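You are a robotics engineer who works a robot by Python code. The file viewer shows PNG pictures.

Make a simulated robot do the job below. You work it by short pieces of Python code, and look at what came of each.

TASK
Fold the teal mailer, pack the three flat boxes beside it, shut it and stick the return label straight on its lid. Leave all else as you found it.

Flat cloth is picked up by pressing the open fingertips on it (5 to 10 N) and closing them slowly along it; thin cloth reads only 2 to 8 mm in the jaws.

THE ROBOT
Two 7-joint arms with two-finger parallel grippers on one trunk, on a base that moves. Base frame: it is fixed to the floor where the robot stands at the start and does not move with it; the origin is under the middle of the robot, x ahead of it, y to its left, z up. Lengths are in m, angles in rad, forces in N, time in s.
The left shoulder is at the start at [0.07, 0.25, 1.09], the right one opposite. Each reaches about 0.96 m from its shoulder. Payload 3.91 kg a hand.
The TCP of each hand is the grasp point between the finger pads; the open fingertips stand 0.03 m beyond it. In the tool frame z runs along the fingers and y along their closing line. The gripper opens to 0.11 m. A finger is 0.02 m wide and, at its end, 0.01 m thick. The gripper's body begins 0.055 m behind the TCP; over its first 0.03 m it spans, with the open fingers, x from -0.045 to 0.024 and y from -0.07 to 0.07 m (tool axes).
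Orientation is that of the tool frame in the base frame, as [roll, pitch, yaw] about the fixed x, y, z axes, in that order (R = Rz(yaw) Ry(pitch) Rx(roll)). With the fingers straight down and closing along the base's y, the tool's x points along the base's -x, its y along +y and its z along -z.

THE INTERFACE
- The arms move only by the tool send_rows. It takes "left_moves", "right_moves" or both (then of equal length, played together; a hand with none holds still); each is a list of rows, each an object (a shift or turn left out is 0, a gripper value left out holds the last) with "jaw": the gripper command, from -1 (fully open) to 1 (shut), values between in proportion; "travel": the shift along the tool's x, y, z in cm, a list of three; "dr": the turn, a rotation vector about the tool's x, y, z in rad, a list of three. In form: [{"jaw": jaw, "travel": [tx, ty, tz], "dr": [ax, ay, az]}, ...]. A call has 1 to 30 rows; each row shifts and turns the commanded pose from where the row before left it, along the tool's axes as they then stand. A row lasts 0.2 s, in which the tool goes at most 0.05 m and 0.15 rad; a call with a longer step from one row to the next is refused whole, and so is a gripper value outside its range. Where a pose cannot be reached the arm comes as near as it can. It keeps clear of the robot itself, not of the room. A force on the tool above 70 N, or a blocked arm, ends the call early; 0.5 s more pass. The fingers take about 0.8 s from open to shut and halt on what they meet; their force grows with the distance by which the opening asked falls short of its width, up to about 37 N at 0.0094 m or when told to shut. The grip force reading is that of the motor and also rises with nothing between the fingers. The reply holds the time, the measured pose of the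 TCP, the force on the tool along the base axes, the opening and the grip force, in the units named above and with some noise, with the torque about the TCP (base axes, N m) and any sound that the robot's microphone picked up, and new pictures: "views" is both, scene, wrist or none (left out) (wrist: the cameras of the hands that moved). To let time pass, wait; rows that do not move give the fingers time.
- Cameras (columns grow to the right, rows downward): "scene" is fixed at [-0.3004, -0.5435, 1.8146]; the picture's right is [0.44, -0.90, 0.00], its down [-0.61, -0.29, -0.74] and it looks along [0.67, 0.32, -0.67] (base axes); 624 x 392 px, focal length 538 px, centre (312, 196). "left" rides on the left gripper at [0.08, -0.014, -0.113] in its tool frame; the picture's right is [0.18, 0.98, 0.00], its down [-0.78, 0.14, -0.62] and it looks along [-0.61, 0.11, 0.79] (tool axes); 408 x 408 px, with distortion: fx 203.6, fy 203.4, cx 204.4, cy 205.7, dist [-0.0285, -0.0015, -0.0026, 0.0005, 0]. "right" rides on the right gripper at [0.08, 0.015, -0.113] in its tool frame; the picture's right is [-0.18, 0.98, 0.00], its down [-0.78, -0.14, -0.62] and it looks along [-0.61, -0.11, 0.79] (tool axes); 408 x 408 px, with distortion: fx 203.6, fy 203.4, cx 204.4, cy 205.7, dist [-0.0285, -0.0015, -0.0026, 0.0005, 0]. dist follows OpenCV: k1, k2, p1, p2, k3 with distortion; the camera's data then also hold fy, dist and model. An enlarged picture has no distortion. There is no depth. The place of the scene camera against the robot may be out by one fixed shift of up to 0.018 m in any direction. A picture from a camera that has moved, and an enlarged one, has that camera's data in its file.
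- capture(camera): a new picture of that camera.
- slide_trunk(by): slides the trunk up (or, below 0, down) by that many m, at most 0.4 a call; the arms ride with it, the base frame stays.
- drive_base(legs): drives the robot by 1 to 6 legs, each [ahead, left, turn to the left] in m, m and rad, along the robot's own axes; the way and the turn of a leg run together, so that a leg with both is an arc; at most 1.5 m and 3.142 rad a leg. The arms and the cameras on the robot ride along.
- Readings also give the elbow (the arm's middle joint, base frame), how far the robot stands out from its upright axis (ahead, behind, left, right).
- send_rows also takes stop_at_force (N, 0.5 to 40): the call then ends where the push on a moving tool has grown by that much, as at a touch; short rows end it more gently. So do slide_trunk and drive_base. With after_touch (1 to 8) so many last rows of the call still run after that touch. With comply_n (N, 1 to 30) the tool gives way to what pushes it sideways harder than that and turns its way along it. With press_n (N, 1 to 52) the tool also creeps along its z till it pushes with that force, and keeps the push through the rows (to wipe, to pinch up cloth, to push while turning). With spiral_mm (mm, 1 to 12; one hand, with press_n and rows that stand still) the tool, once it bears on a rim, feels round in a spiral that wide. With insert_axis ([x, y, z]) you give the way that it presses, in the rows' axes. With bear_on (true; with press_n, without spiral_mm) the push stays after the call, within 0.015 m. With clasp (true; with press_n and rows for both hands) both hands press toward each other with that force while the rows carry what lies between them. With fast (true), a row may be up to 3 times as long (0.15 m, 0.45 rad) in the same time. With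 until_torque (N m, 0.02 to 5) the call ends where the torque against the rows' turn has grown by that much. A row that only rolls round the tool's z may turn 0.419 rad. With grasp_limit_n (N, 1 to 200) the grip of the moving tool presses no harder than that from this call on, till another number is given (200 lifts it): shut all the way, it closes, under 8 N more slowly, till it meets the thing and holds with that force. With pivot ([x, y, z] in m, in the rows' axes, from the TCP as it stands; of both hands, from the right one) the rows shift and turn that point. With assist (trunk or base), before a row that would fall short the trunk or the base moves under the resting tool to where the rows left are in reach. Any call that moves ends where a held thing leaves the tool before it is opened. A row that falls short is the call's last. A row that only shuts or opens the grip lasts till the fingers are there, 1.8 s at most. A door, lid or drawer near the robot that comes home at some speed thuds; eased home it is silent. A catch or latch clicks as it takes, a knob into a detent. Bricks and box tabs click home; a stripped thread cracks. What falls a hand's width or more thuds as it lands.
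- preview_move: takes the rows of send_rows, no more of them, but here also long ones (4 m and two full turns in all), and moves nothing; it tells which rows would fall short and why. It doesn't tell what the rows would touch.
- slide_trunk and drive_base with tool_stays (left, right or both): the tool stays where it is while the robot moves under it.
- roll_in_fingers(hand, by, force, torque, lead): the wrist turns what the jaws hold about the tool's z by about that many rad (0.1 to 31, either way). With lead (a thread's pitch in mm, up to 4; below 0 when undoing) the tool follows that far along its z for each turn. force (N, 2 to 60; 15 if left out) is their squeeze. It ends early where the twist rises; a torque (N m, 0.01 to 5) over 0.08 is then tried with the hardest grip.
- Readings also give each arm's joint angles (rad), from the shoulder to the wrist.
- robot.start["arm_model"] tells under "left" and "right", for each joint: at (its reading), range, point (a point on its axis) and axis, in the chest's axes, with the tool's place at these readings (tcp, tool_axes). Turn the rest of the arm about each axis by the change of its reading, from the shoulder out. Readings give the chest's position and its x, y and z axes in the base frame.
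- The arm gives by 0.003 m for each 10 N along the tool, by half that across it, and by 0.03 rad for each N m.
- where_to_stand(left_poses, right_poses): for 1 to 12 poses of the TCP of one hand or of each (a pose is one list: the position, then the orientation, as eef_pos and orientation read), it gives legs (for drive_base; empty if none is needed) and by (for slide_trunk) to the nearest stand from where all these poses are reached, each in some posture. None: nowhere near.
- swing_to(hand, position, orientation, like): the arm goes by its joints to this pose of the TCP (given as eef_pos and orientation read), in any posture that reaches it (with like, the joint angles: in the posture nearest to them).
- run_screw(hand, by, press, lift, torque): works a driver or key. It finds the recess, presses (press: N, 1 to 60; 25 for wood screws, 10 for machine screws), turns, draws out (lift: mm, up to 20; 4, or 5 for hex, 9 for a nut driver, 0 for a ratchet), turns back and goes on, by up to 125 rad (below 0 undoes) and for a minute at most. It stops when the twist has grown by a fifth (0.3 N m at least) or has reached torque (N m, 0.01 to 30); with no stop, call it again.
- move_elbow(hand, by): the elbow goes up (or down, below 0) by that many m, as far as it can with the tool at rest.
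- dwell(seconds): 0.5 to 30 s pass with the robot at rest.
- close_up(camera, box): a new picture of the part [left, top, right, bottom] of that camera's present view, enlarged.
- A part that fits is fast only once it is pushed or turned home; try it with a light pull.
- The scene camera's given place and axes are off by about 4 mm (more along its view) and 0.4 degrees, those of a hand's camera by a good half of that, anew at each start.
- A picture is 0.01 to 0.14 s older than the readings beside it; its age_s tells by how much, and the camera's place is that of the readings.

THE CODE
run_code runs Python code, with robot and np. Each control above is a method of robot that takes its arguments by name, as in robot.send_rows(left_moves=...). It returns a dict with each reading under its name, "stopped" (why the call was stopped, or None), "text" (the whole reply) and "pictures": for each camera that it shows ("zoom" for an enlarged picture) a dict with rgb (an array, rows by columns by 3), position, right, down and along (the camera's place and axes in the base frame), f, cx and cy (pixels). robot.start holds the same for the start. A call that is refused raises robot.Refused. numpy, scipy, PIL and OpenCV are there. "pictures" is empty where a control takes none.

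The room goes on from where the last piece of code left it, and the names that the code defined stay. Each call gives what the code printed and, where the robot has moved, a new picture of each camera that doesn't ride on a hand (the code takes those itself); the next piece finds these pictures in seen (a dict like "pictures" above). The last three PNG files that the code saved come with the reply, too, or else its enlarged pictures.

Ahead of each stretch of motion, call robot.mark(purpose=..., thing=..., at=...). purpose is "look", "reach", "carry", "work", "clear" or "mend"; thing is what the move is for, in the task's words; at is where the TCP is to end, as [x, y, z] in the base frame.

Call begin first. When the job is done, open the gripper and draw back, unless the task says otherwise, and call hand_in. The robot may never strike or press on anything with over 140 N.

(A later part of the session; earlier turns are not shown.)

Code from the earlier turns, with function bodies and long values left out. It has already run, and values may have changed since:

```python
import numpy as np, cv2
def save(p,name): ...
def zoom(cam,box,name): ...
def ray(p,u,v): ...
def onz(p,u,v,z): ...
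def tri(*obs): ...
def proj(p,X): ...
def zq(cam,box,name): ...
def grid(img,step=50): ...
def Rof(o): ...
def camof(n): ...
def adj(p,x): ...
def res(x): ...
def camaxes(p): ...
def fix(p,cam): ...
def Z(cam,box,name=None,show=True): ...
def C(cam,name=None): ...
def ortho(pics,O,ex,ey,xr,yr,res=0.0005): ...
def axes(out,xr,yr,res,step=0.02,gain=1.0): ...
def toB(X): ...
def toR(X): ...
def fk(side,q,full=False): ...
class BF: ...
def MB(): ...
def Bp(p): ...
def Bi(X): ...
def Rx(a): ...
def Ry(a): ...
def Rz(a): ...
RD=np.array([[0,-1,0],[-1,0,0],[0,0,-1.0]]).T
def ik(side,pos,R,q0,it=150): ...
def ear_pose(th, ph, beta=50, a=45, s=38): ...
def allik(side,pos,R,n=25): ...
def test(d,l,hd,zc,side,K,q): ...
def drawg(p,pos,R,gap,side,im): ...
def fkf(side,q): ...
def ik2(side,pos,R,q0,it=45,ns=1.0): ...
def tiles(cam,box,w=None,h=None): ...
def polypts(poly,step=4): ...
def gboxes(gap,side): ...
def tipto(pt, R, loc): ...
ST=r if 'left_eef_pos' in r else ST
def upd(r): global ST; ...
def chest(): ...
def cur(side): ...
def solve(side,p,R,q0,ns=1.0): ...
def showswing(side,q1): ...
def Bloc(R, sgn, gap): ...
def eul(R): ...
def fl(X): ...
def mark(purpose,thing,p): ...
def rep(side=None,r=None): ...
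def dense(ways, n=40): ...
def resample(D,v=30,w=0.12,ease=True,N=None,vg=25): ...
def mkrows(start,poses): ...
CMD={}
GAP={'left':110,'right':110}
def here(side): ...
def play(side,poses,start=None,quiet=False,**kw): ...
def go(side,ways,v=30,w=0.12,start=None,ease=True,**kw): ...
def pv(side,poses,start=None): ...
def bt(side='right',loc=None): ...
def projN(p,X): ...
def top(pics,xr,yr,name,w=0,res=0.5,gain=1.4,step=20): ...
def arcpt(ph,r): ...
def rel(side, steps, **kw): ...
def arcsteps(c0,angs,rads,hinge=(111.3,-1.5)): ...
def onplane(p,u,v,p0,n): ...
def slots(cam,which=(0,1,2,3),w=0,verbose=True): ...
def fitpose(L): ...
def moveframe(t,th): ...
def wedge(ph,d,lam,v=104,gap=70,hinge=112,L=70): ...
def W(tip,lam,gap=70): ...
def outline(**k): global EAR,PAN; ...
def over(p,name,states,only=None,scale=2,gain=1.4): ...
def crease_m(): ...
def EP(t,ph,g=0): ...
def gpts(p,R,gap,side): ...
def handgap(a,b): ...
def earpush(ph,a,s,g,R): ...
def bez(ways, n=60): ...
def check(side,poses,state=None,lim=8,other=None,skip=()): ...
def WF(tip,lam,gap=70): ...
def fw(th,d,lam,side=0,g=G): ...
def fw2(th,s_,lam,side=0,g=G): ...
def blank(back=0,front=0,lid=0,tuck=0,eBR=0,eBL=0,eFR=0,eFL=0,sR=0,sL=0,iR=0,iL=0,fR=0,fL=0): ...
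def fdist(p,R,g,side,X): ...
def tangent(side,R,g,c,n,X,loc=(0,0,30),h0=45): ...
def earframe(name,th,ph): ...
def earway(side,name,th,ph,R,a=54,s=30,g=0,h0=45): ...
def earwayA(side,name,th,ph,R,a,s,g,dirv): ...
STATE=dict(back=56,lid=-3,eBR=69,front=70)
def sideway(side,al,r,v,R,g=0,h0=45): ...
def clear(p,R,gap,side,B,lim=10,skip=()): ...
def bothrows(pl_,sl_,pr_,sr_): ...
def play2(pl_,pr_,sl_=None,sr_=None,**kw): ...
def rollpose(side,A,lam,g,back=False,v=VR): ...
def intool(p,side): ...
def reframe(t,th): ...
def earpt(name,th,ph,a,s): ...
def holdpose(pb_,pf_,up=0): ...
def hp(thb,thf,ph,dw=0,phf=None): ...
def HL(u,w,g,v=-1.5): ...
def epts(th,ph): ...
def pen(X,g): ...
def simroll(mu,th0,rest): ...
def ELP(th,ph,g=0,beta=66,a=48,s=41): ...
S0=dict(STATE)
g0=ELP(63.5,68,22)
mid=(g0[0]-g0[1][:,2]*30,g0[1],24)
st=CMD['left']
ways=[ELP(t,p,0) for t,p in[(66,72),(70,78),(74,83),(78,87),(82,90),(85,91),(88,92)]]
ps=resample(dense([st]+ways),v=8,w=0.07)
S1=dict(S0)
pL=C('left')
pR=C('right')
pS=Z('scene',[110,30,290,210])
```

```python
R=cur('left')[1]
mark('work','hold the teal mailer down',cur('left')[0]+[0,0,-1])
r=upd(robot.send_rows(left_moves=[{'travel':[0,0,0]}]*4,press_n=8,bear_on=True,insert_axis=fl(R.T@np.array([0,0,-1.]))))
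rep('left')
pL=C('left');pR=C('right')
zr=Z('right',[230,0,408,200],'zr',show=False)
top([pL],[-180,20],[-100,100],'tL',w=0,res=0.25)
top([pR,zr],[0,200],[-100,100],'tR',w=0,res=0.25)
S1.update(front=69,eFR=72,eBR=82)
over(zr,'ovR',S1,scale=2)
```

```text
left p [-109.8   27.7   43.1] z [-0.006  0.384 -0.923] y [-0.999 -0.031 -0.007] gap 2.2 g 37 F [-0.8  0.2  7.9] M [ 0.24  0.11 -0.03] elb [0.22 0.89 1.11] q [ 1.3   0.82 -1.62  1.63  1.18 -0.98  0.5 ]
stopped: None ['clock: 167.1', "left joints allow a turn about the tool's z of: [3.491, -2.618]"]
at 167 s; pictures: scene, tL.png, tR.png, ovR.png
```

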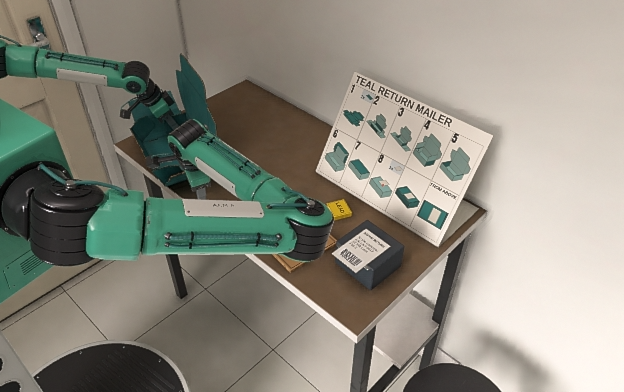

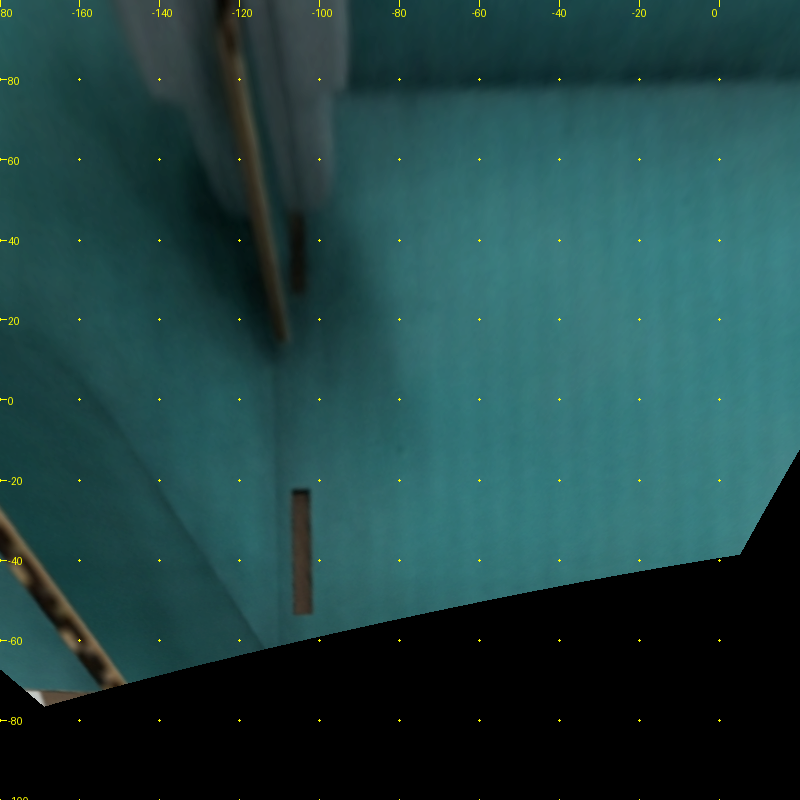

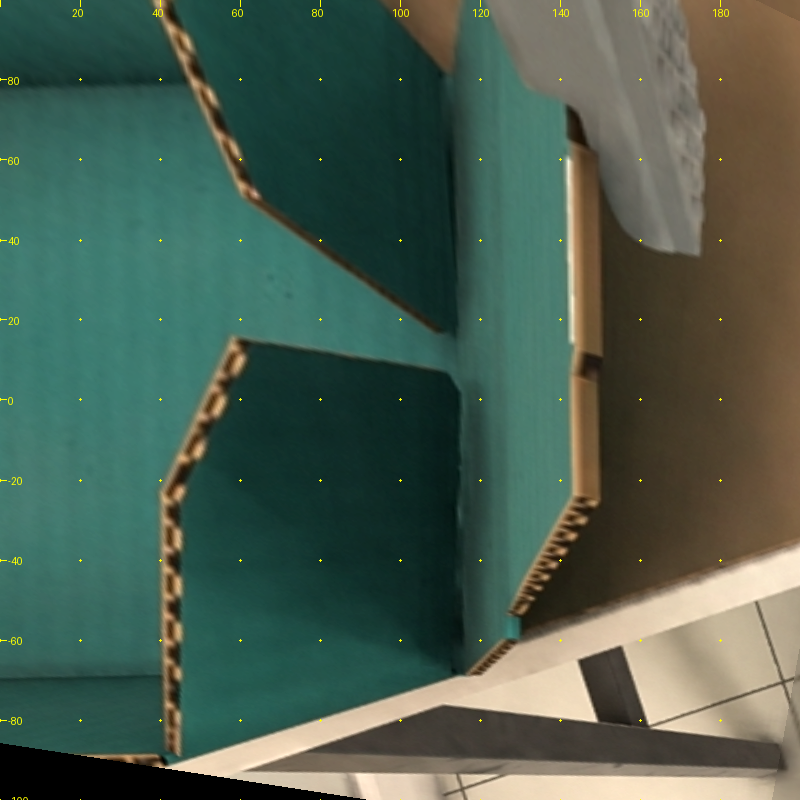

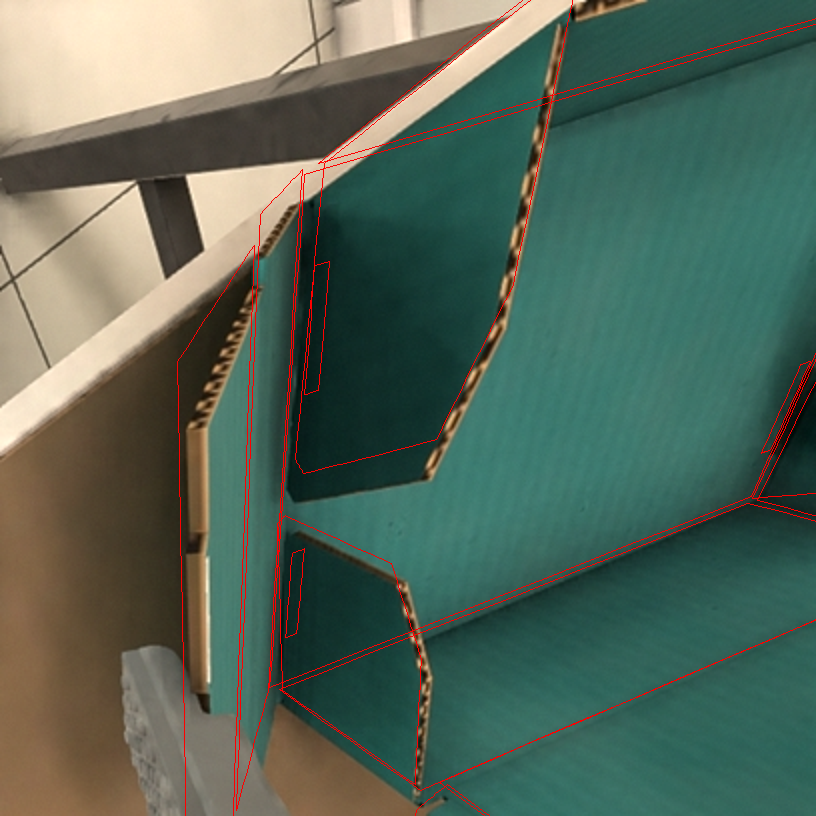

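```python
reframe((0.5,3.8),0.9)
STATE.update(back=88,eBL=92,sL=36,eBR=84,front=68,eFR=72,eFL=66,sR=47)
K=[rollpose('right',A,l,g,b) for A,l,g,b in[((209,88),20,62,True),((142,108),20,62,True),((85,106),20,62,True),((79,89),20,62,False),((72,76),20,62,False),((72,57),15,49,False),((79.5,39),9,39,False),((91,28),4,27,False),((105,23),0,12,False)]]
for k in K:
    s=dict(STATE)
    print(np.round(k[0],1),k[2],[c for c in clear(k[0],k[1],k[2],'right',blank(**s),12) if '/sR' not in c and '/iR' not in c],'hg %.0f'%handgap(here('left'),k),solve('right',k[0],k[1],np.array(ST['right_joint angles'])))
print(CMD['right'][0],cur('right')[0])
# side-view sketch
import matplotlib
```

```text
[256.8  -5.6 102.5] 62 [] hg 260 (array([ 1.2943,  0.7086, -1.5684,  2.1198,  1.1423, -1.2095,  1.8973]), np.float64(2.5589376332604516e-16), array([ 0.3822, -0.1246,  1.1054]))
[189.8  -5.6 122.5] 62 [] hg 194 (array([ 1.3829,  0.5365, -1.5956,  1.9875,  1.2039, -1.2131,  1.9408]), np.float64(6.061214184913924e-16), array([ 0.4175, -0.0617,  1.1251]))
[132.8  -5.6 120.5] 62 [] hg 137 (array([ 1.3942,  0.3948, -1.6008,  1.8426,  1.2177, -1.2073,  1.9391]), np.float64(2.830524433501838e-16), array([ 0.434 , -0.0073,  1.1248]))
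[118.4  -5.6 106.5] 62 [] hg 122 (array([ 1.3633,  0.3583, -1.597 ,  1.7942,  1.1928, -1.2028,  1.9283]), np.float64(2.7833528704240246e-16), array([0.4346, 0.0067, 1.1124]))
[111.4  -5.6  93.5] 62 ['f-/eBR 10', 'f-/eFR 8'] hg 115 (array([ 1.3335,  0.3398, -1.5929,  1.7652,  1.1681, -1.1988,  1.9186]), np.float64(4.050792900924367e-16), array([0.4333, 0.0137, 1.1009]))
[103.4  -5.6  79.6] 49 ['f-/eBR -1', 'f-/eFR 6'] hg 115 (array([ 1.3577,  0.2793, -1.6381,  1.6898,  1.2185, -1.2366,  1.9037]), np.float64(2.92505449144803e-16), array([0.4382, 0.0379, 1.1077]))
[103.4  -5.6  65.5] 39 ['f-/eBR -2', 'f-/eFR 5', 'F-/eBR 9', 'F-/eFR 8'] hg 108 (array([ 1.3831,  0.2268, -1.6897,  1.6227,  1.2793, -1.2853,  1.8863]), np.float64(3.885780586188048e-16), array([0.4415, 0.059 , 1.1156]))
[106.6  -5.6  56.9] 27 ['f-/eBR -2', 'f-/eFR 4', 'F-/eBR 3', 'F-/eFR 6'] hg 106 (array([ 1.4052,  0.1884, -1.7317,  1.5747,  1.3331, -1.328 ,  1.8719]), np.float64(2.4835037038225095e-16), array([0.4434, 0.0744, 1.1229]))
[111.   -5.6  53. ] 12 ['f-/eBR -2', 'f-/eFR 5', 'F-/eBR -0', 'F-/eFR 6'] hg 107 (array([ 1.4258,  0.1615, -1.7657,  1.543 ,  1.3795, -1.3635,  1.8614]), np.float64(3.571340232560386e-16), array([0.4446, 0.0853, 1.1301]))
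[259.6408 -19.2188 100.4713] [257.0708 -18.2938  99.2219]
Traceback (most recent call last):
  File "code100", line 9, in <module>
    import matplotlib
ModuleNotFoundError: No module named 'matplotlib'
at 167 s; pictures: none, as the robot has not moved
```

```python
st=CMD['right']
ps=resample(dense([st,K[0],K[1],K[2]]),v=14,w=0.1)
print(len(ps))
mark('work','right side wall of the teal mailer',ps[-1][0])
r=play('right',ps,st); rep('left')
S=dict(STATE); S.update(sR=90,iR=45,eBR=90,eFR=90)
pR=C('right'); over(pR,'ovR',S); pL=C('left'); over(pL,'ovL',S)
pS=Z('scene',[110,60,270,220]); over(pS,'ovS',S)
```

```text
12
right p [129.8  -4.2 117.1] z [-0.333  0.047 -0.942] y [-0.943 -0.003  0.333] gap 62.0 g 0 F [ 3.4 -0.5 -0.4] M [-0.05 -0.02  0.09] elb [ 0.43 -0.    1.07] q [ 1.27  0.38 -1.45  1.84  1.15 -1.34  1.89]
stopped: None ['clock: 170.0', "right joints allow a turn about the tool's z of: [1.745, -5.061]"]
left p [-110.5   25.9   42.2] z [ 0.001  0.386 -0.923] y [-1.    -0.021 -0.01 ] gap 2.2 g 37 F [-2.2  1.7  7.3] M [ 0.28 -0.06  0.09] elb [0.23 0.88 1.11] q [ 1.3   0.82 -1.61  1.63  1.18 -0.98  0.5 ]
stopped: None ['clock: 170.0', "right joints allow a turn about the tool's z of: [1.745, -5.061]"]
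at 170 s; pictures: scene, ovR.png, ovL.png, ovS.png
```

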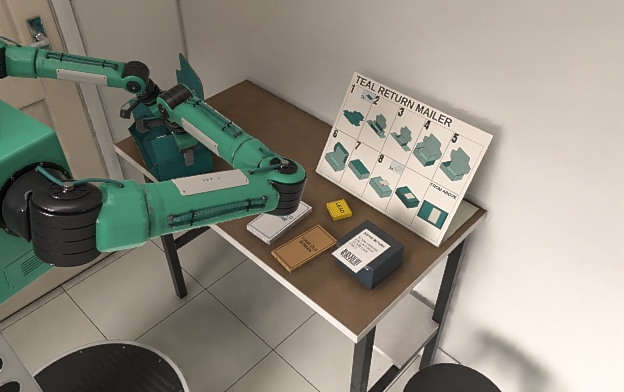

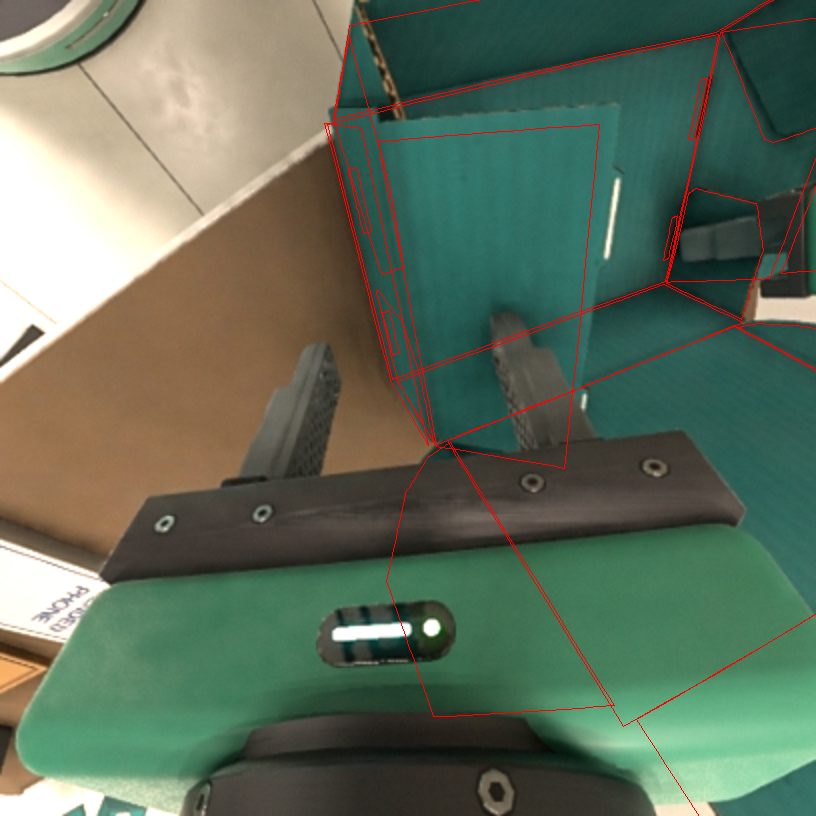

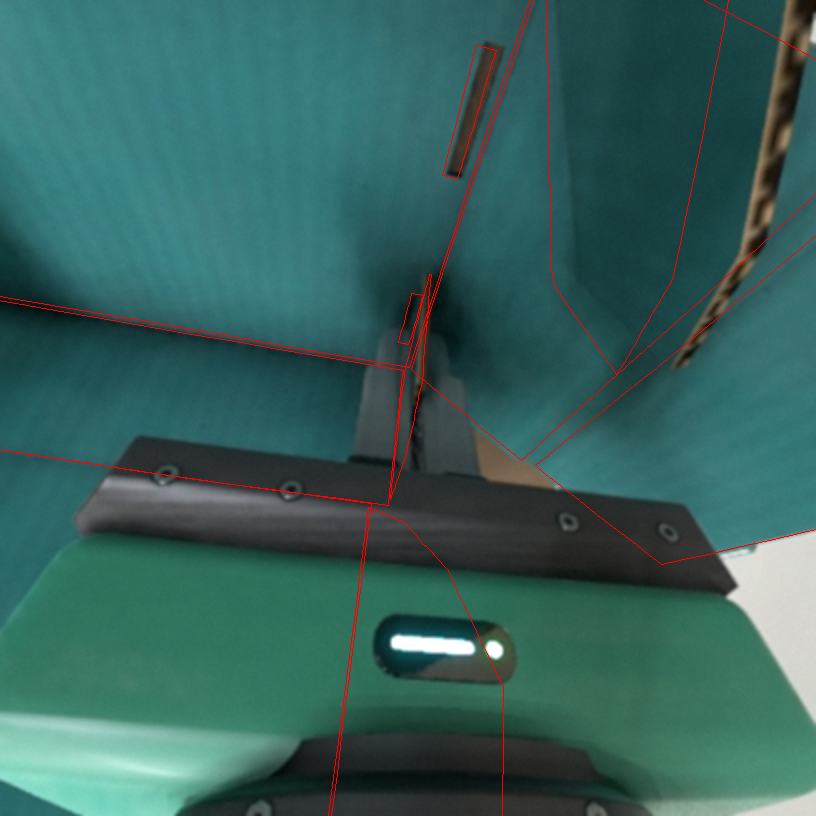

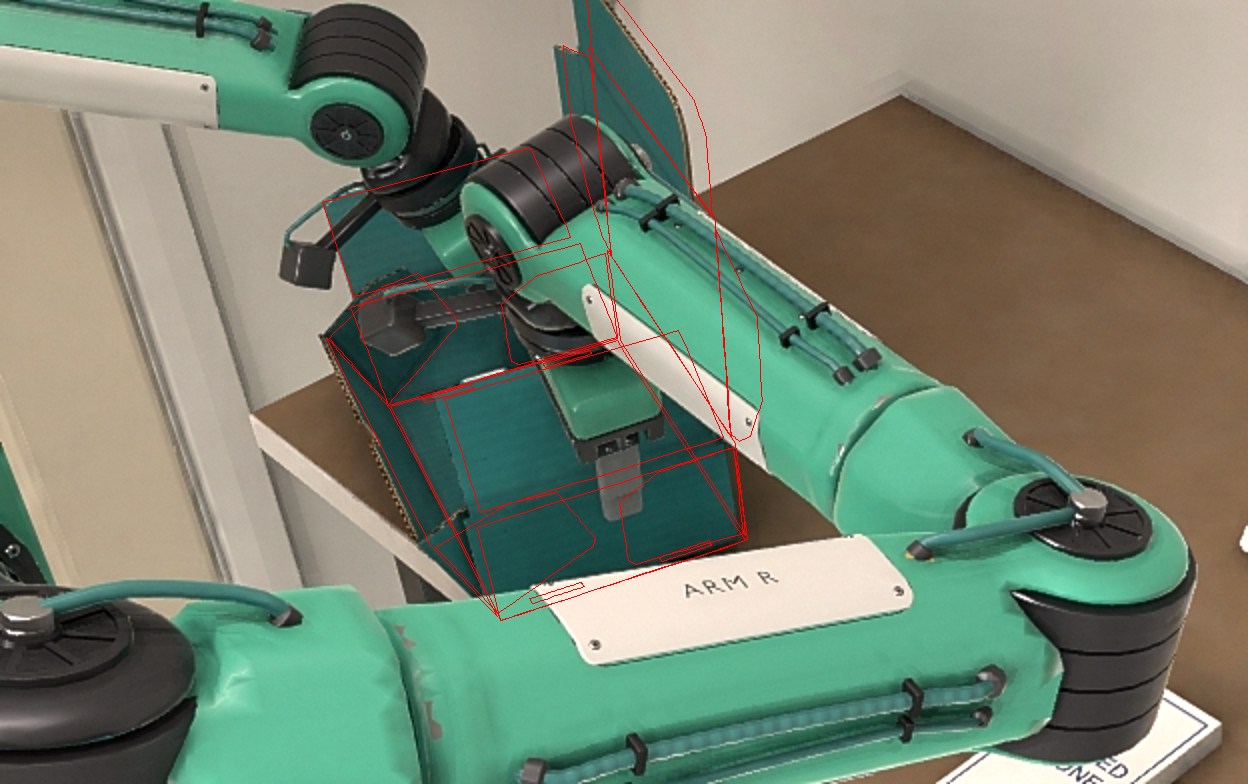

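```python
zr=Z('right',[140,0,400,260],'zr',show=False)
top([pL],[-180,20],[-100,100],'tL',w=0,res=0.25)
top([pR,zr],[-130,170],[-110,110],'tR',w=0,res=0.33)
S=dict(STATE); S.update(sR=90,iR=48,eBR=90,eFR=90,front=70)
over(zr,'ovR',S,scale=2)
```

```text
at 170 s; pictures: tL.png, tR.png, ovR.png
```

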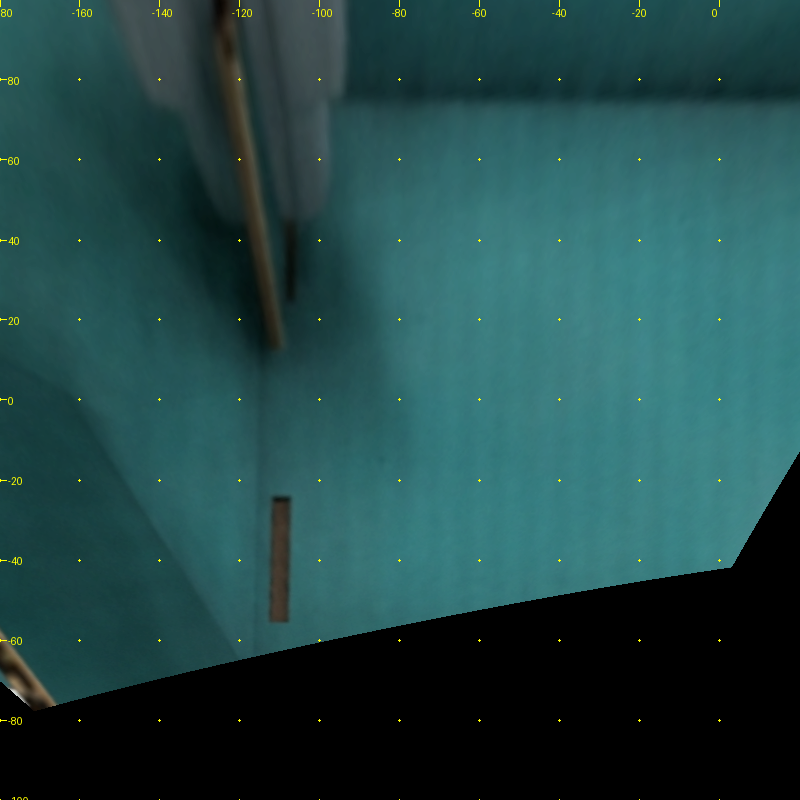

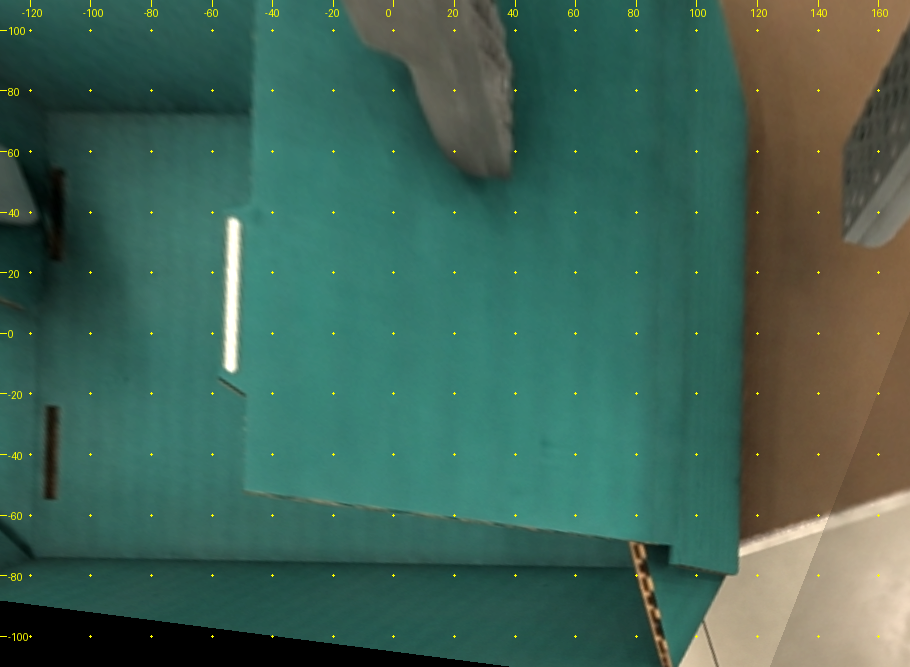

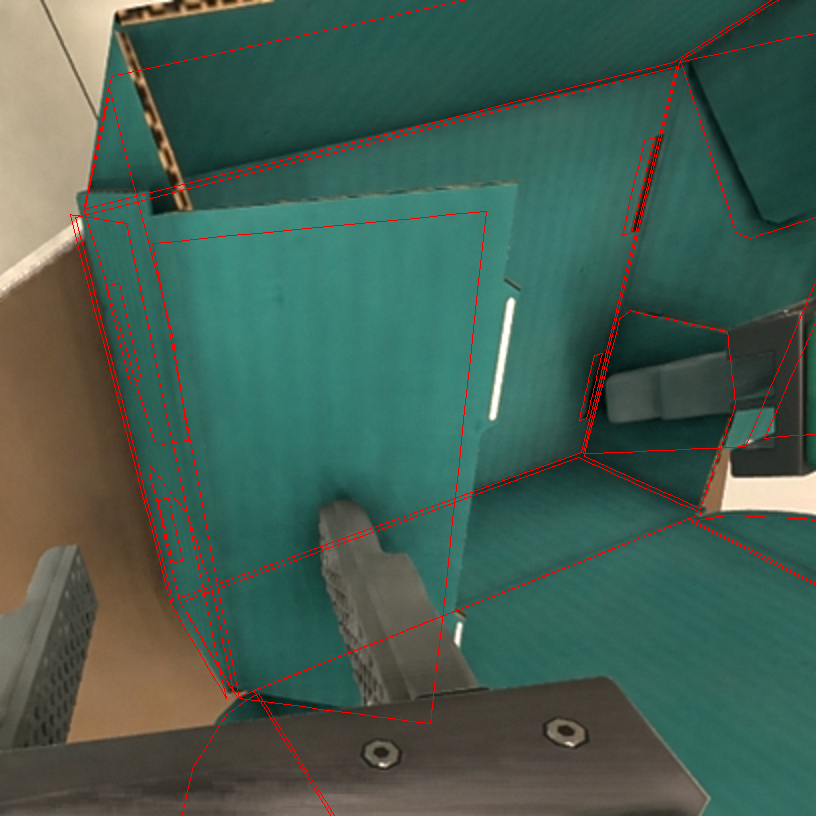

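```python
reframe((-2.3,-2),-1.1)
st=here('right')
ps=resample(dense([st,K[3],K[4],K[5]]),v=6,w=0.06,vg=8,ease=False)
print(len(ps))
mark('work','right inner wall of the teal mailer',ps[-1][0])
r=play('right',ps,st,stop_at_force=14); rep('left')
S=dict(STATE); S.update(sR=90,iR=110,eBR=90,eFR=90,front=75)
pR=C('right'); over(pR,'ovR',S); 
pS=Z('scene',[120,90,240,210]); over(pS,'ovS',S)
```

```text
9
right p [111.1  -6.8 101.8] z [-0.352  0.052 -0.935] y [-0.936  0.001  0.352] gap 53.3 g 0 F [ 1.2 -1.6  3.8] M [-0.06  0.11  0.03] elb [0.42 0.02 1.06] q [ 1.24  0.33 -1.46  1.8   1.09 -1.32  1.92]
stopped: stopped in row 8 (right hand): the force on the tool changed by as much as was asked; the commanded pose now lies on the row's line, as far along as the tool got ['clock: 172.1', "right joints allow a turn about the tool's z of: [1.745, -5.061]", "stopped in row 8 (right hand): the force on the tool changed by as much as was asked; the commanded pose now lies on the row's line, as far along as the tool got"]
left p [-108.7   26.1   42. ] z [-0.016  0.389 -0.921] y [-0.999 -0.039  0.001] gap 2.2 g 37 F [-1.5  0.3  6.5] M [0.36 0.25 0.01] elb [0.22 0.88 1.11] q [ 1.3   0.82 -1.62  1.63  1.17 -0.98  0.5 ]
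stopped: stopped in row 8 (right hand): the force on the tool changed by as much as was asked; the commanded pose now lies on the row's line, as far along as the tool got ['clock: 172.1', "right joints allow a turn about the tool's z of: [1.745, -5.061]", "stopped in row 8 (right hand): the force on the tool changed by as much as was asked; the commanded pose now lies on the row's line, as far along as the tool got"]
at 172 s; pictures: scene, ovR.png, ovS.png
```

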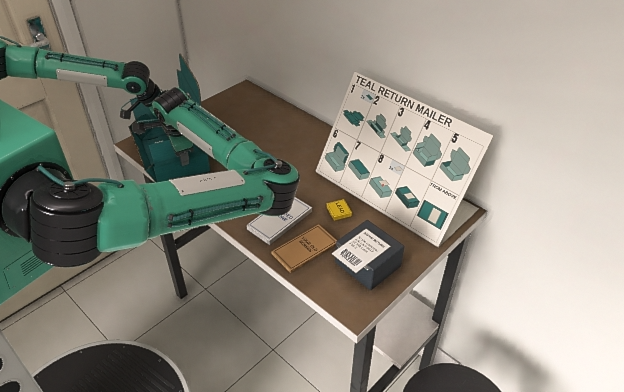

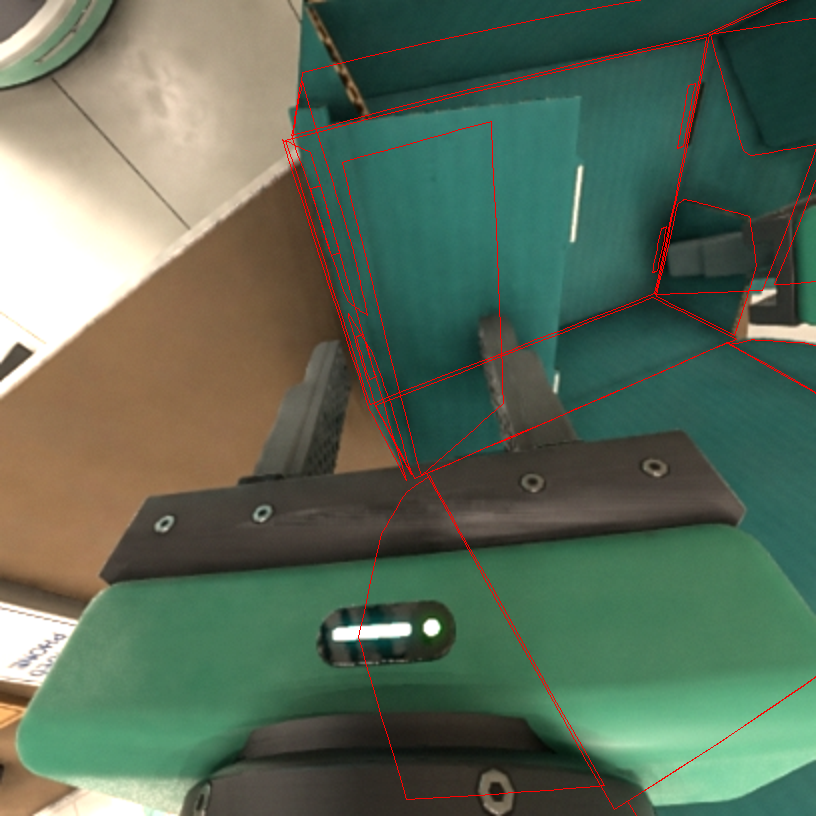

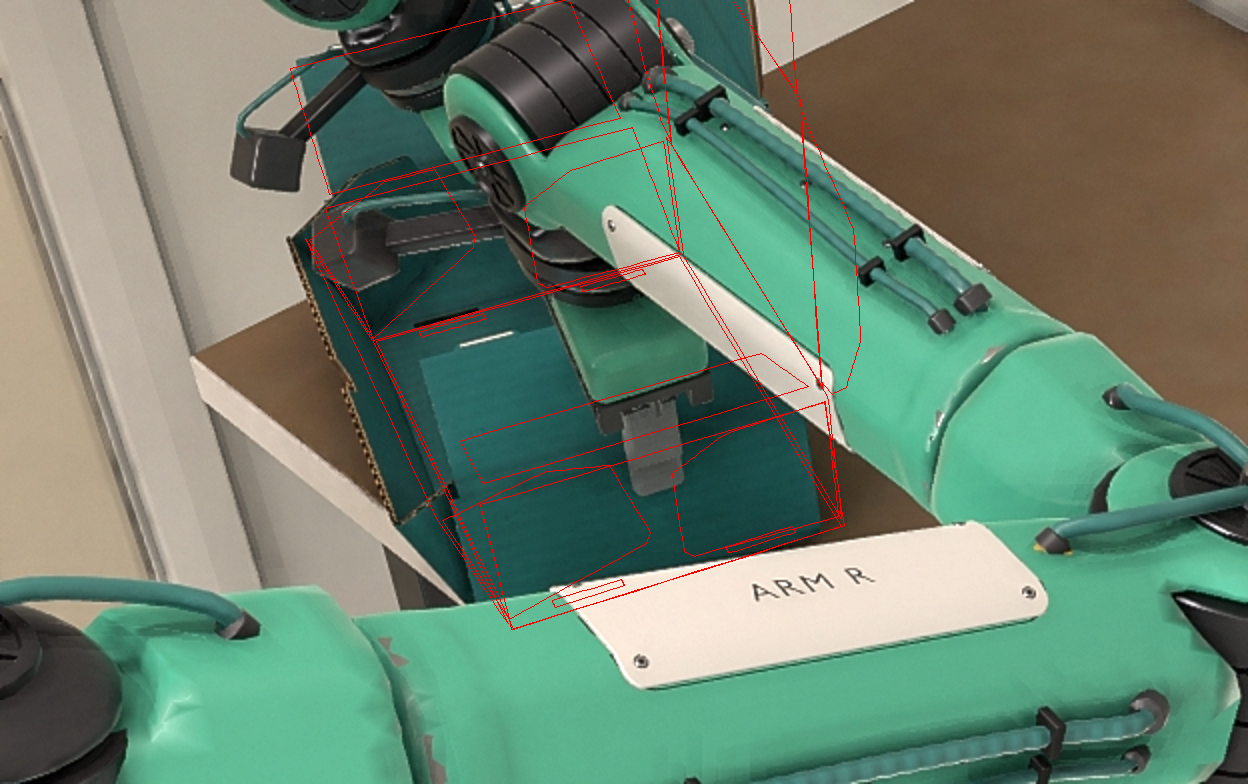

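```python
pR=C('right'); zr=Z('right',[120,0,380,260],'zr',show=False); pL=C('left')
top([pR,zr],[-130,170],[-110,110],'tR',w=0,res=0.33)
z2=Z('right',[130,0,230,100],'z2')
zs=Z('scene',[145,125,205,185],'zs')
```

```text
at 172 s; pictures: tR.png, z2.png, zs.png
```

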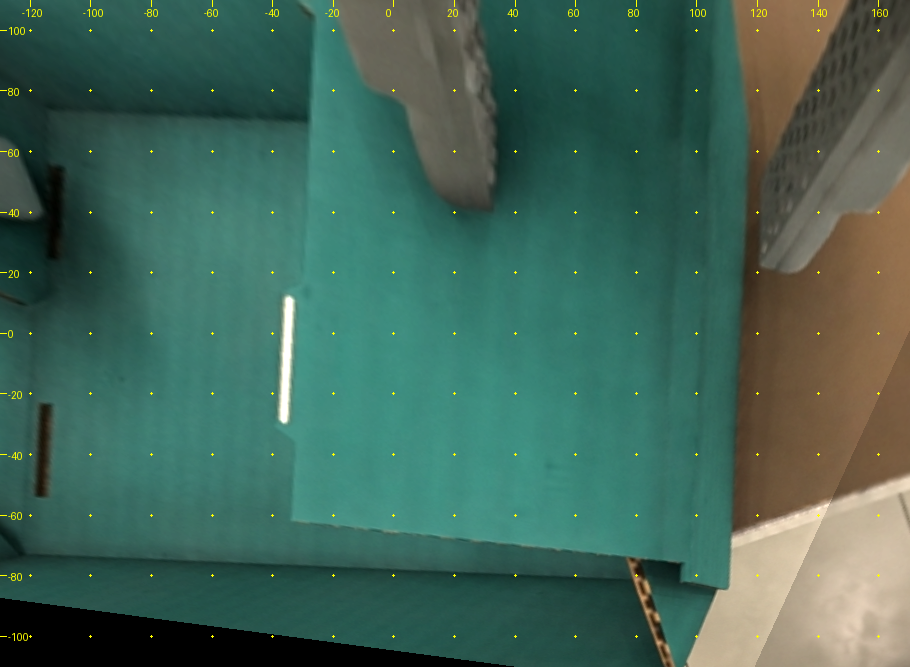

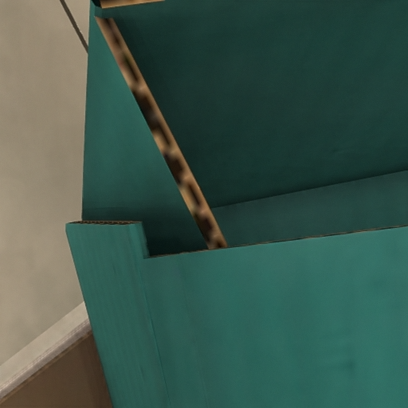

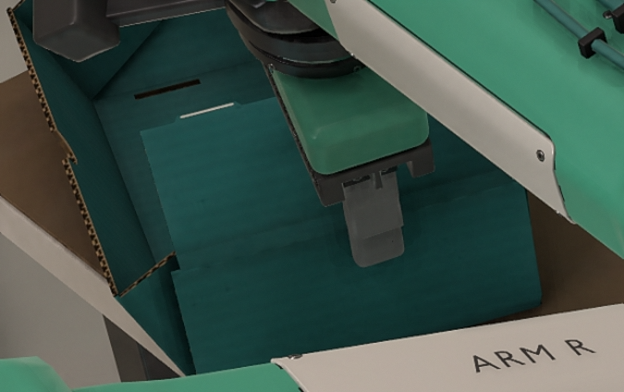

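```python
reframe((-3.7,-4.5),-2.5)
Sa=dict(STATE); Sa.update(sR=90,iR=72,eBR=90,eFR=90,front=64,back=90)
Sb=dict(Sa); Sb.update(eFR=100,iR=80,sR=93)
zr=Z('right',[120,0,320,200],'zr',show=False)
over(zr,'ovR',[Sa,Sb],only=['eFR','front','sR','iR','base'],scale=3)
zs=Z('scene',[140,115,215,190],'zs',show=False)
over(zs,'ovS',[Sa,Sb],only=['eFR','front','sR','iR','base'],scale=2,gain=2)
rep()
```

```text
left p [-106.2   26.    42. ] z [-0.033  0.388 -0.921] y [-0.997 -0.083  0.001] gap 2.2 g 37 F [-1.5  0.2  6.5] M [0.35 0.26 0.01] elb [0.22 0.88 1.11] q [ 1.3   0.82 -1.62  1.63  1.17 -0.98  0.5 ]
right p [114.8   2.7 101.8] z [-0.354  0.036 -0.935] y [-0.935 -0.04   0.352] gap 53.3 g 0 F [ 1.3 -1.6  3.8] M [-0.06  0.11  0.03] elb [0.42 0.02 1.06] q [ 1.24  0.33 -1.46  1.8   1.09 -1.32  1.92]
stopped: stopped in row 8 (right hand): the force on the tool changed by as much as was asked; the commanded pose now lies on the row's line, as far along as the tool got ['clock: 172.1', "right joints allow a turn about the tool's z of: [1.745, -5.061]", "stopped in row 8 (right hand): the force on the tool changed by as much as was asked; the commanded pose now lies on the row's line, as far along as the tool got"]
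at 172 s; pictures: ovR.png, ovS.png
```

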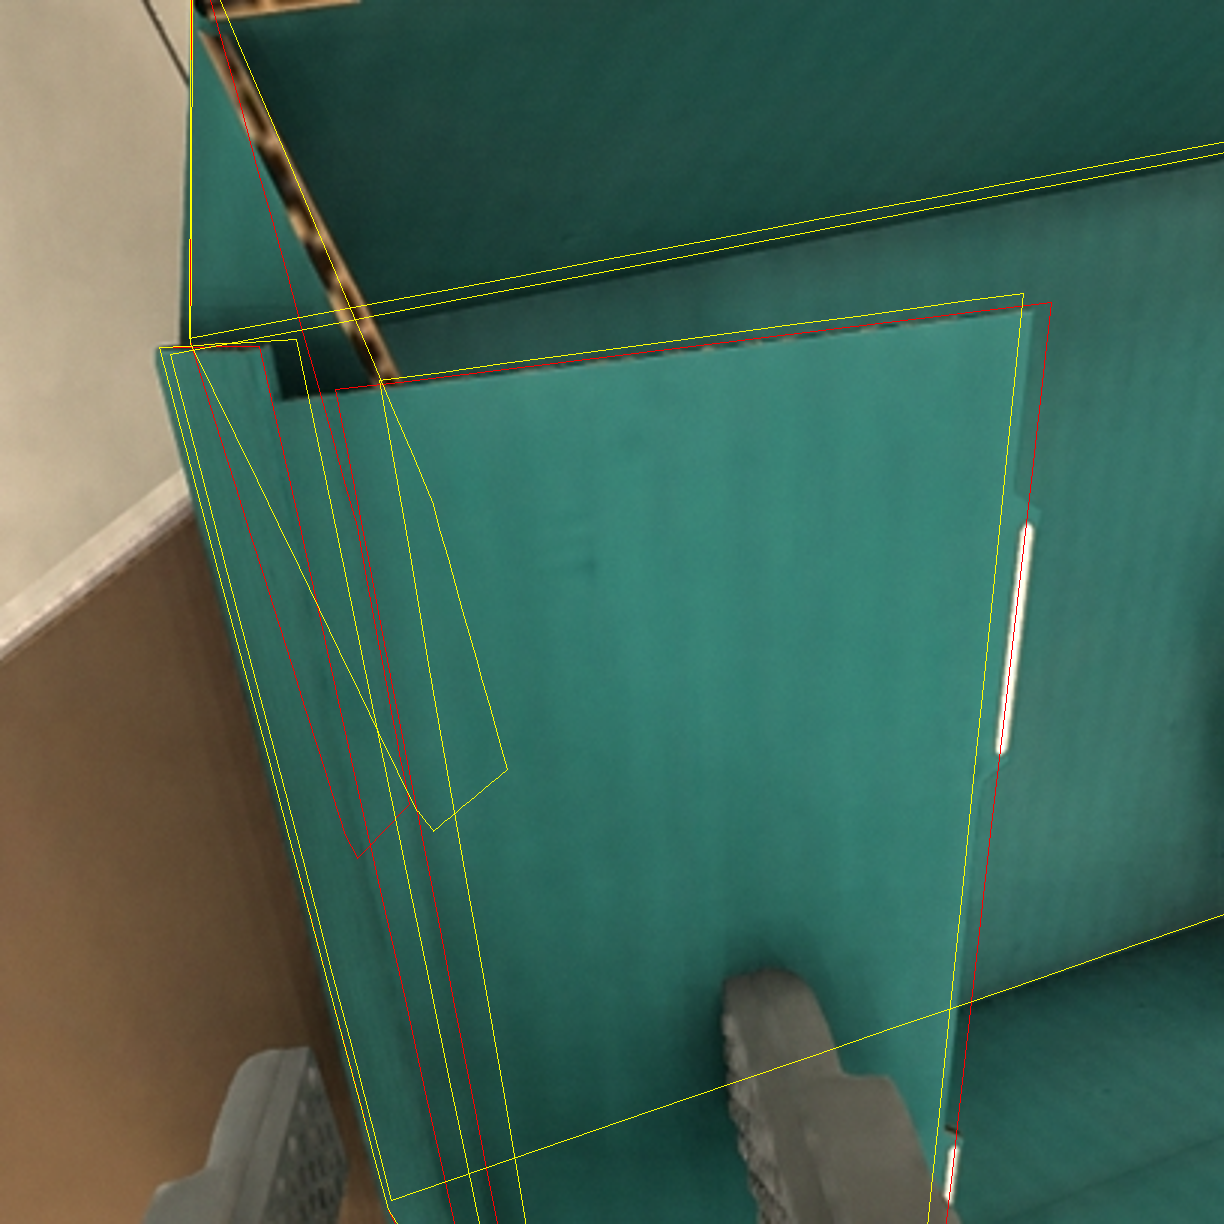

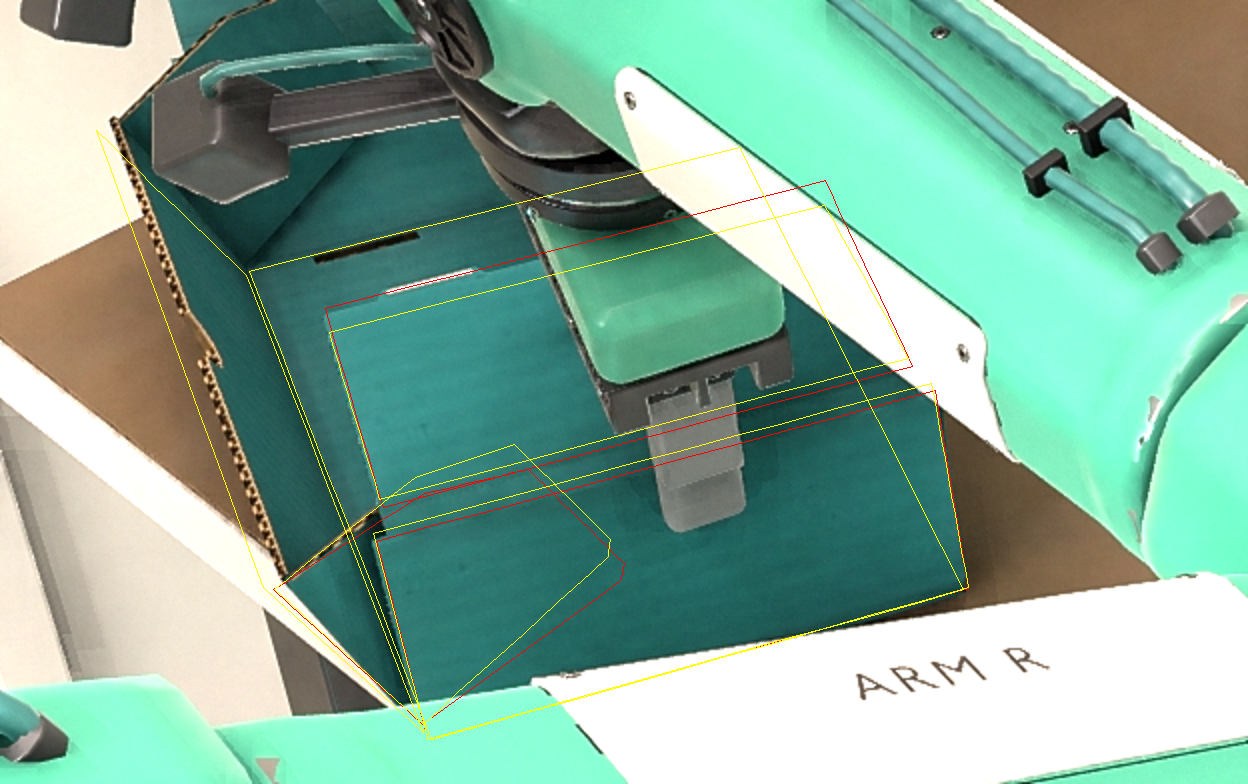

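```python
STATE.update(sR=90,iR=73,eBR=90,eFR=103,front=68,back=88)
def two(pa,pb,pitch=0):
    # right hand from the centres of the two pad tip edges (A on +y)
    pa=np.array(pa,float);pb=np.array(pb,float); y=pa-pb; g=np.linalg.norm(y); y/=g
    z=np.array([0,0,-1.]); z-=y*(z@y); z/=np.linalg.norm(z); x=np.cross(y,z)
    R=np.array([x,y,z]).T@Ry(pitch)
    return ((pa+pb)/2-30*R[:,2],R,g)
p,R,g=here('right'); g=ST['right_finger_gap']*1000
E1=p+R@[10,g/2,30]; E2=p+R@[-10,g/2,30]; print(np.round(E1,1),np.round(E2,1),g,GAP)
def piv(psi,lam,g,e1,pitch=0):
    R=Rz(-psi)@Ry(lam)@RD@Ry(pitch); return (tipto(e1,R,[10,g/2,30]),R,g)
print(np.round(piv(-2.4,20.6,g,E1)[1],3),np.round(R,3))
q=np.array(ST['right_joint angles']); B=blank(**STATE)
W1=[piv(a,l,gg,E1) for a,l,gg in[(10,20.5,66),(25,20,84),(40,20,100),(55,19,109),(68,19,109),(80,19,109)]]
for k in W1:
    q,e,el_=solve('right',k[0],k[1],q)
    print(np.round(k[0],1),'B',np.round(k[0]+k[1]@[0,-k[2]/2,30],1),clear(k[0],k[1],k[2],'right',B,14),'hg %.0f'%handgap(here('left'),k),np.round(q,2),'%.4f'%e,np.round(el_,2))
print([np.round(j['range'],2) for j in robot.start['arm_model']['right']['joints']] if 'joints' in robot.start['arm_model']['right'] else robot.start['arm_model']['right'])
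st=(p,R,g); ps=resample(dense([st]+W1),v=10,w=0.12,vg=8); print(len(ps)); r=pv('right',ps,st)
```

```text
[79.5 -7.2 82.7] [79.  12.7 83.7] 53.3 {'left': np.float64(0.0), 'right': np.float64(49.0)}
[[ 0.042 -0.935 -0.352]
 [-0.999 -0.039 -0.015]
 [ 0.     0.352 -0.936]] [[ 0.024 -0.935 -0.354]
 [-0.999 -0.04   0.036]
 [-0.048  0.352 -0.935]]
[122.   -4.6  99.2] B [142.1  -8.1  59.6] ['f+/iR -2'] hg 116 [ 1.32  0.34 -1.57  1.82  1.11 -1.25  2.2 ] 0.0000 [0.43 0.01 1.09]
[128.8 -19.2  96.5] B [155.3 -31.5  54. ] ['f+/iR -2'] hg 117 [ 1.22  0.31 -1.48  1.87  0.97 -1.43  2.48] 0.0000 [0.42 0.03 1.06]
[129.8 -36.4  93.8] B [157.9 -60.   48.5] ['f+/iR -2'] hg 114 [ 1.03  0.23 -1.32  1.89  0.78 -1.67  2.68] 0.0000 [0.4  0.05 0.99]
[122.8 -51.7  93.3] B [146.8 -85.9  47.2] ['f+/iR -2'] hg 86 [ 0.87  0.1  -1.17  1.85  0.58 -1.9   2.8 ] 0.0000 [0.36 0.1  0.94]
[111.7 -60.3  93.3] B [127.4 -99.   47.2] ['f+/iR -1', 'f-/front 8', 'f-/eFR 9'] hg 61 [ 0.69 -0.07 -1.    1.79  0.27 -2.01  2.79] 0.0200 [0.3  0.16 0.89]
[100.  -65.9  93.3] B [ 107.2 -107.    47.2] ['f+/iR -1', 'f-/front 8', 'f-/eFR 10'] hg 43 [ 0.42 -0.35 -0.75  1.72 -0.29 -2.01  2.55] 0.0346 [0.2  0.25 0.86]
{'at': [0.21136, 1.93313, 0.04695, 1.87658, 1.99212, -1.70571, 0.30386], 'range': [[-1.15192, 2.96706], [-0.40143, 2.56563], [-2.56563, 2.56563], [0.03491, 2.51327], [-2.86234, 2.86234], [-2.00713, 2.00713], [-3.00197, 3.00197]], 'point': [[0.0664, -0.1724, 0.0009], [0.0664, -0.248, 0.001], [0.0574, -0.3601, 0.0428], [0.0555, -0.6214, 0.1454], [0.1717, -0.6039, 0.17], [0.4094, -0.529, 0.205], [0.4097, -0.5292, 0.15]], 'axis': [[0.0, -1.0, 0.0019], [-0.977, -0.0004, -0.213], [-0.0755, -0.9344, 0.3481], [-0.2448, 0.3558, 0.9019], [0.9446, 0.2975, 0.139], [0.2998, -0.954, 0.0043], [0.0056, -0.0028, -1.0]], 'slides': [False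, False, False, False, False, False, False], 'tcp': [0.4105, -0.5295, 0.015], 'tool_axes': [[-1.0, -0.0006, -0.0055], [-0.0006, 1.0, -0.0028], [0.0056, -0.0028, -1.0]]}
13
right hand would fall short: row 12, 13 (row 12: joint 6, 7 at its end (1 is at the shoulder); short by 0.006 m and 0.105 rad; another posture of the arm reaches the last pose; with assist the robot looks for a place from which the rows are in reach)
at 172 s; pictures: scene
```

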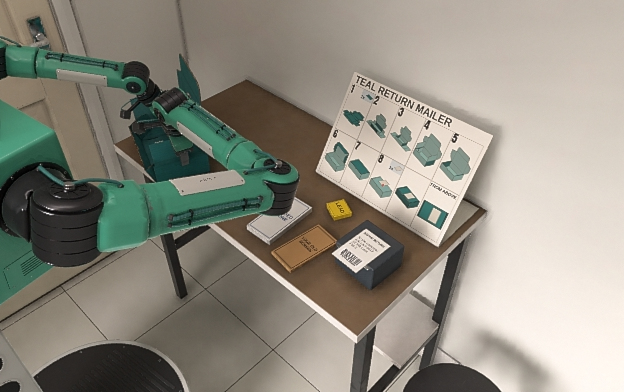

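```python
def hp(pa,psi,lam,g):
    R=Rz(-psi)@Ry(lam)@RD; return (tipto(pa,R,[0,g/2,30]),R,g)
def bdist(k,X,fing='f-'):
    p,R,g=k; b=np.array(gboxes(g,'right')[fing],float); Y=(X-p)@R
    return np.linalg.norm(np.maximum(np.maximum(b[:,0]-Y,Y-b[:,1]),0),axis=1).min()-1.5
def touchB(pa,psi,wb,X,off=0):
    # close from wide until B touches X; B tip height wb
    for D in np.arange(115,10,-0.25):
        lam=np.degrees(np.arctan2(pa[2]-wb,D)); g=np.hypot(D,pa[2]-wb); k=hp(pa,psi,lam,g)
        if bdist(k,X)<off: return k,lam
def show(W,states=None):
    q=np.array(ST['right_joint angles'])
    for i,k in enumerate(W):
        q,e,el_=solve('right',k[0],k[1],q); B=blank(**(states[i] if states else STATE))
        print(np.round(k[0],1),'g %.0f'%k[2],'A',np.round(k[0]+k[1]@[0,k[2]/2,30],1),'B',np.round(k[0]+k[1]@[0,-k[2]/2,30],1),clear(k[0],k[1],k[2],'right',B,10),'hg %.0f'%handgap(here('left'),k),np.round(q,2),'%.4f'%e,np.round(el_,2))
W1=[hp((76,-3,85.3),14,21,70),hp((70,-10,88.3),30,21,92),hp((66,-16,90),45,21,108),hp((64,-19,90.8),60,22,109)]
sts=[dict(STATE)]*4
W2=[]
for th,pa,psi,wb,i in[(69,(64,-19,90.8),61,50,73),(78,(64,-19,89),57.5,50,75),(87,(64,-19,83),52,50,81),(88,(64,-19,72.5),51.5,47,91),(88,(65,-19,62),52,43,106)]:
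    s=dict(STATE); s.update(front=th,eFR=90,iR=i); B=blank(**s); k,lam=touchB(np.array(pa),psi,wb,np.vstack([B['front'],B['eFR']])); W2.append(k); sts.append(s); print(th,'lam %.1f'%lam)
show(W1+W2,sts)
st=(p,R,g); ps=resample(dense([st]+W1+W2),v=10,w=0.12,vg=8); print(len(ps)); r=pv('right',ps,st)
```

```text
69 lam 24.2
78 lam 25.0
87 lam 23.2
88 lam 18.5
88 lam 14.1
[118.1 -13.5 100.8] g 70 A [76.  -3.  85.3] B [139.4 -18.8  60.2] ['f+/iR -2'] hg 110 [ 1.29  0.32 -1.55  1.84  1.06 -1.3   2.29] 0.0000 [0.43 0.02 1.08]
[116.5 -36.8  99.8] g 92 A [ 70.  -10.   88.3] B [144.4 -52.9  55.3] ['f+/iR -2'] hg 102 [ 1.15  0.24 -1.42  1.87  0.88 -1.53  2.57] 0.0000 [0.42 0.05 1.03]
[109.2 -59.2  98.7] g 108 A [ 66. -16.  90.] B [137.3 -87.3  51.3] ['f+/iR -1'] hg 94 [ 0.96  0.12 -1.27  1.86  0.66 -1.78  2.74] 0.0000 [0.38 0.09 0.97]
[ 94.9 -72.5  98.2] g 109 A [ 64.  -19.   90.8] B [ 114.5 -106.5   50. ] ['f+/iR -1', 'f-/front 9', 'f-/eFR 10'] hg 64 [ 0.76 -0.05 -1.1   1.8   0.35 -1.98  2.77] 0.0000 [0.32 0.15 0.91]
[ 92.  -69.4  97.8] g 99 A [ 64.  -19.   90.8] B [108.  -98.4  50. ] ['f+/iR -0', 'f-/front -0', 'f-/eFR 1'] hg 62 [ 0.7  -0.08 -1.06  1.79  0.23 -1.99  2.71] 0.0000 [0.31 0.16 0.89]
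[ 93.3 -64.9  96.7] g 92 A [ 64. -19.  89.] B [108.9 -89.4  50. ] ['f+/iR -1', 'f-/front -0', 'f-/eFR 1', 'f-/sR 8'] hg 68 [ 0.74 -0.04 -1.1   1.81  0.29 -1.94  2.71] 0.0000 [0.32 0.15 0.9 ]
[ 95.  -58.7  94.1] g 84 A [ 64. -19.  83.] B [111.4 -79.7  50. ] ['f+/iR -2', 'f-/front -0', 'f-/eFR 0', 'f-/sR -1'] hg 74 [ 0.85  0.04 -1.17  1.81  0.47 -1.86  2.73] 0.0000 [0.35 0.12 0.93]
[ 93.7 -56.3  88.2] g 80 A [ 64.  -19.   72.5] B [111.5 -78.7  47. ] ['f+/iR -2', 'f-/front -0', 'f-/eFR 0', 'f-/sR -1', 'F-/sR 10'] hg 66 [ 0.92  0.05 -1.22  1.76  0.62 -1.83  2.77] 0.0000 [0.37 0.12 0.95]
[ 92.7 -54.5  81.6] g 78 A [ 65. -19.  62.] B [111.5 -78.5  43. ] ['f+/iR -0', 'f-/front -0', 'f-/eFR 0', 'f-/sR -1', 'F-/front 7', 'F-/eFR 9', 'F-/sR 6'] hg 58 [ 0.96  0.06 -1.25  1.71  0.74 -1.81  2.8 ] 0.0000 [0.38 0.12 0.97]
16
every row is in reach
at 172 s; pictures: scene
```

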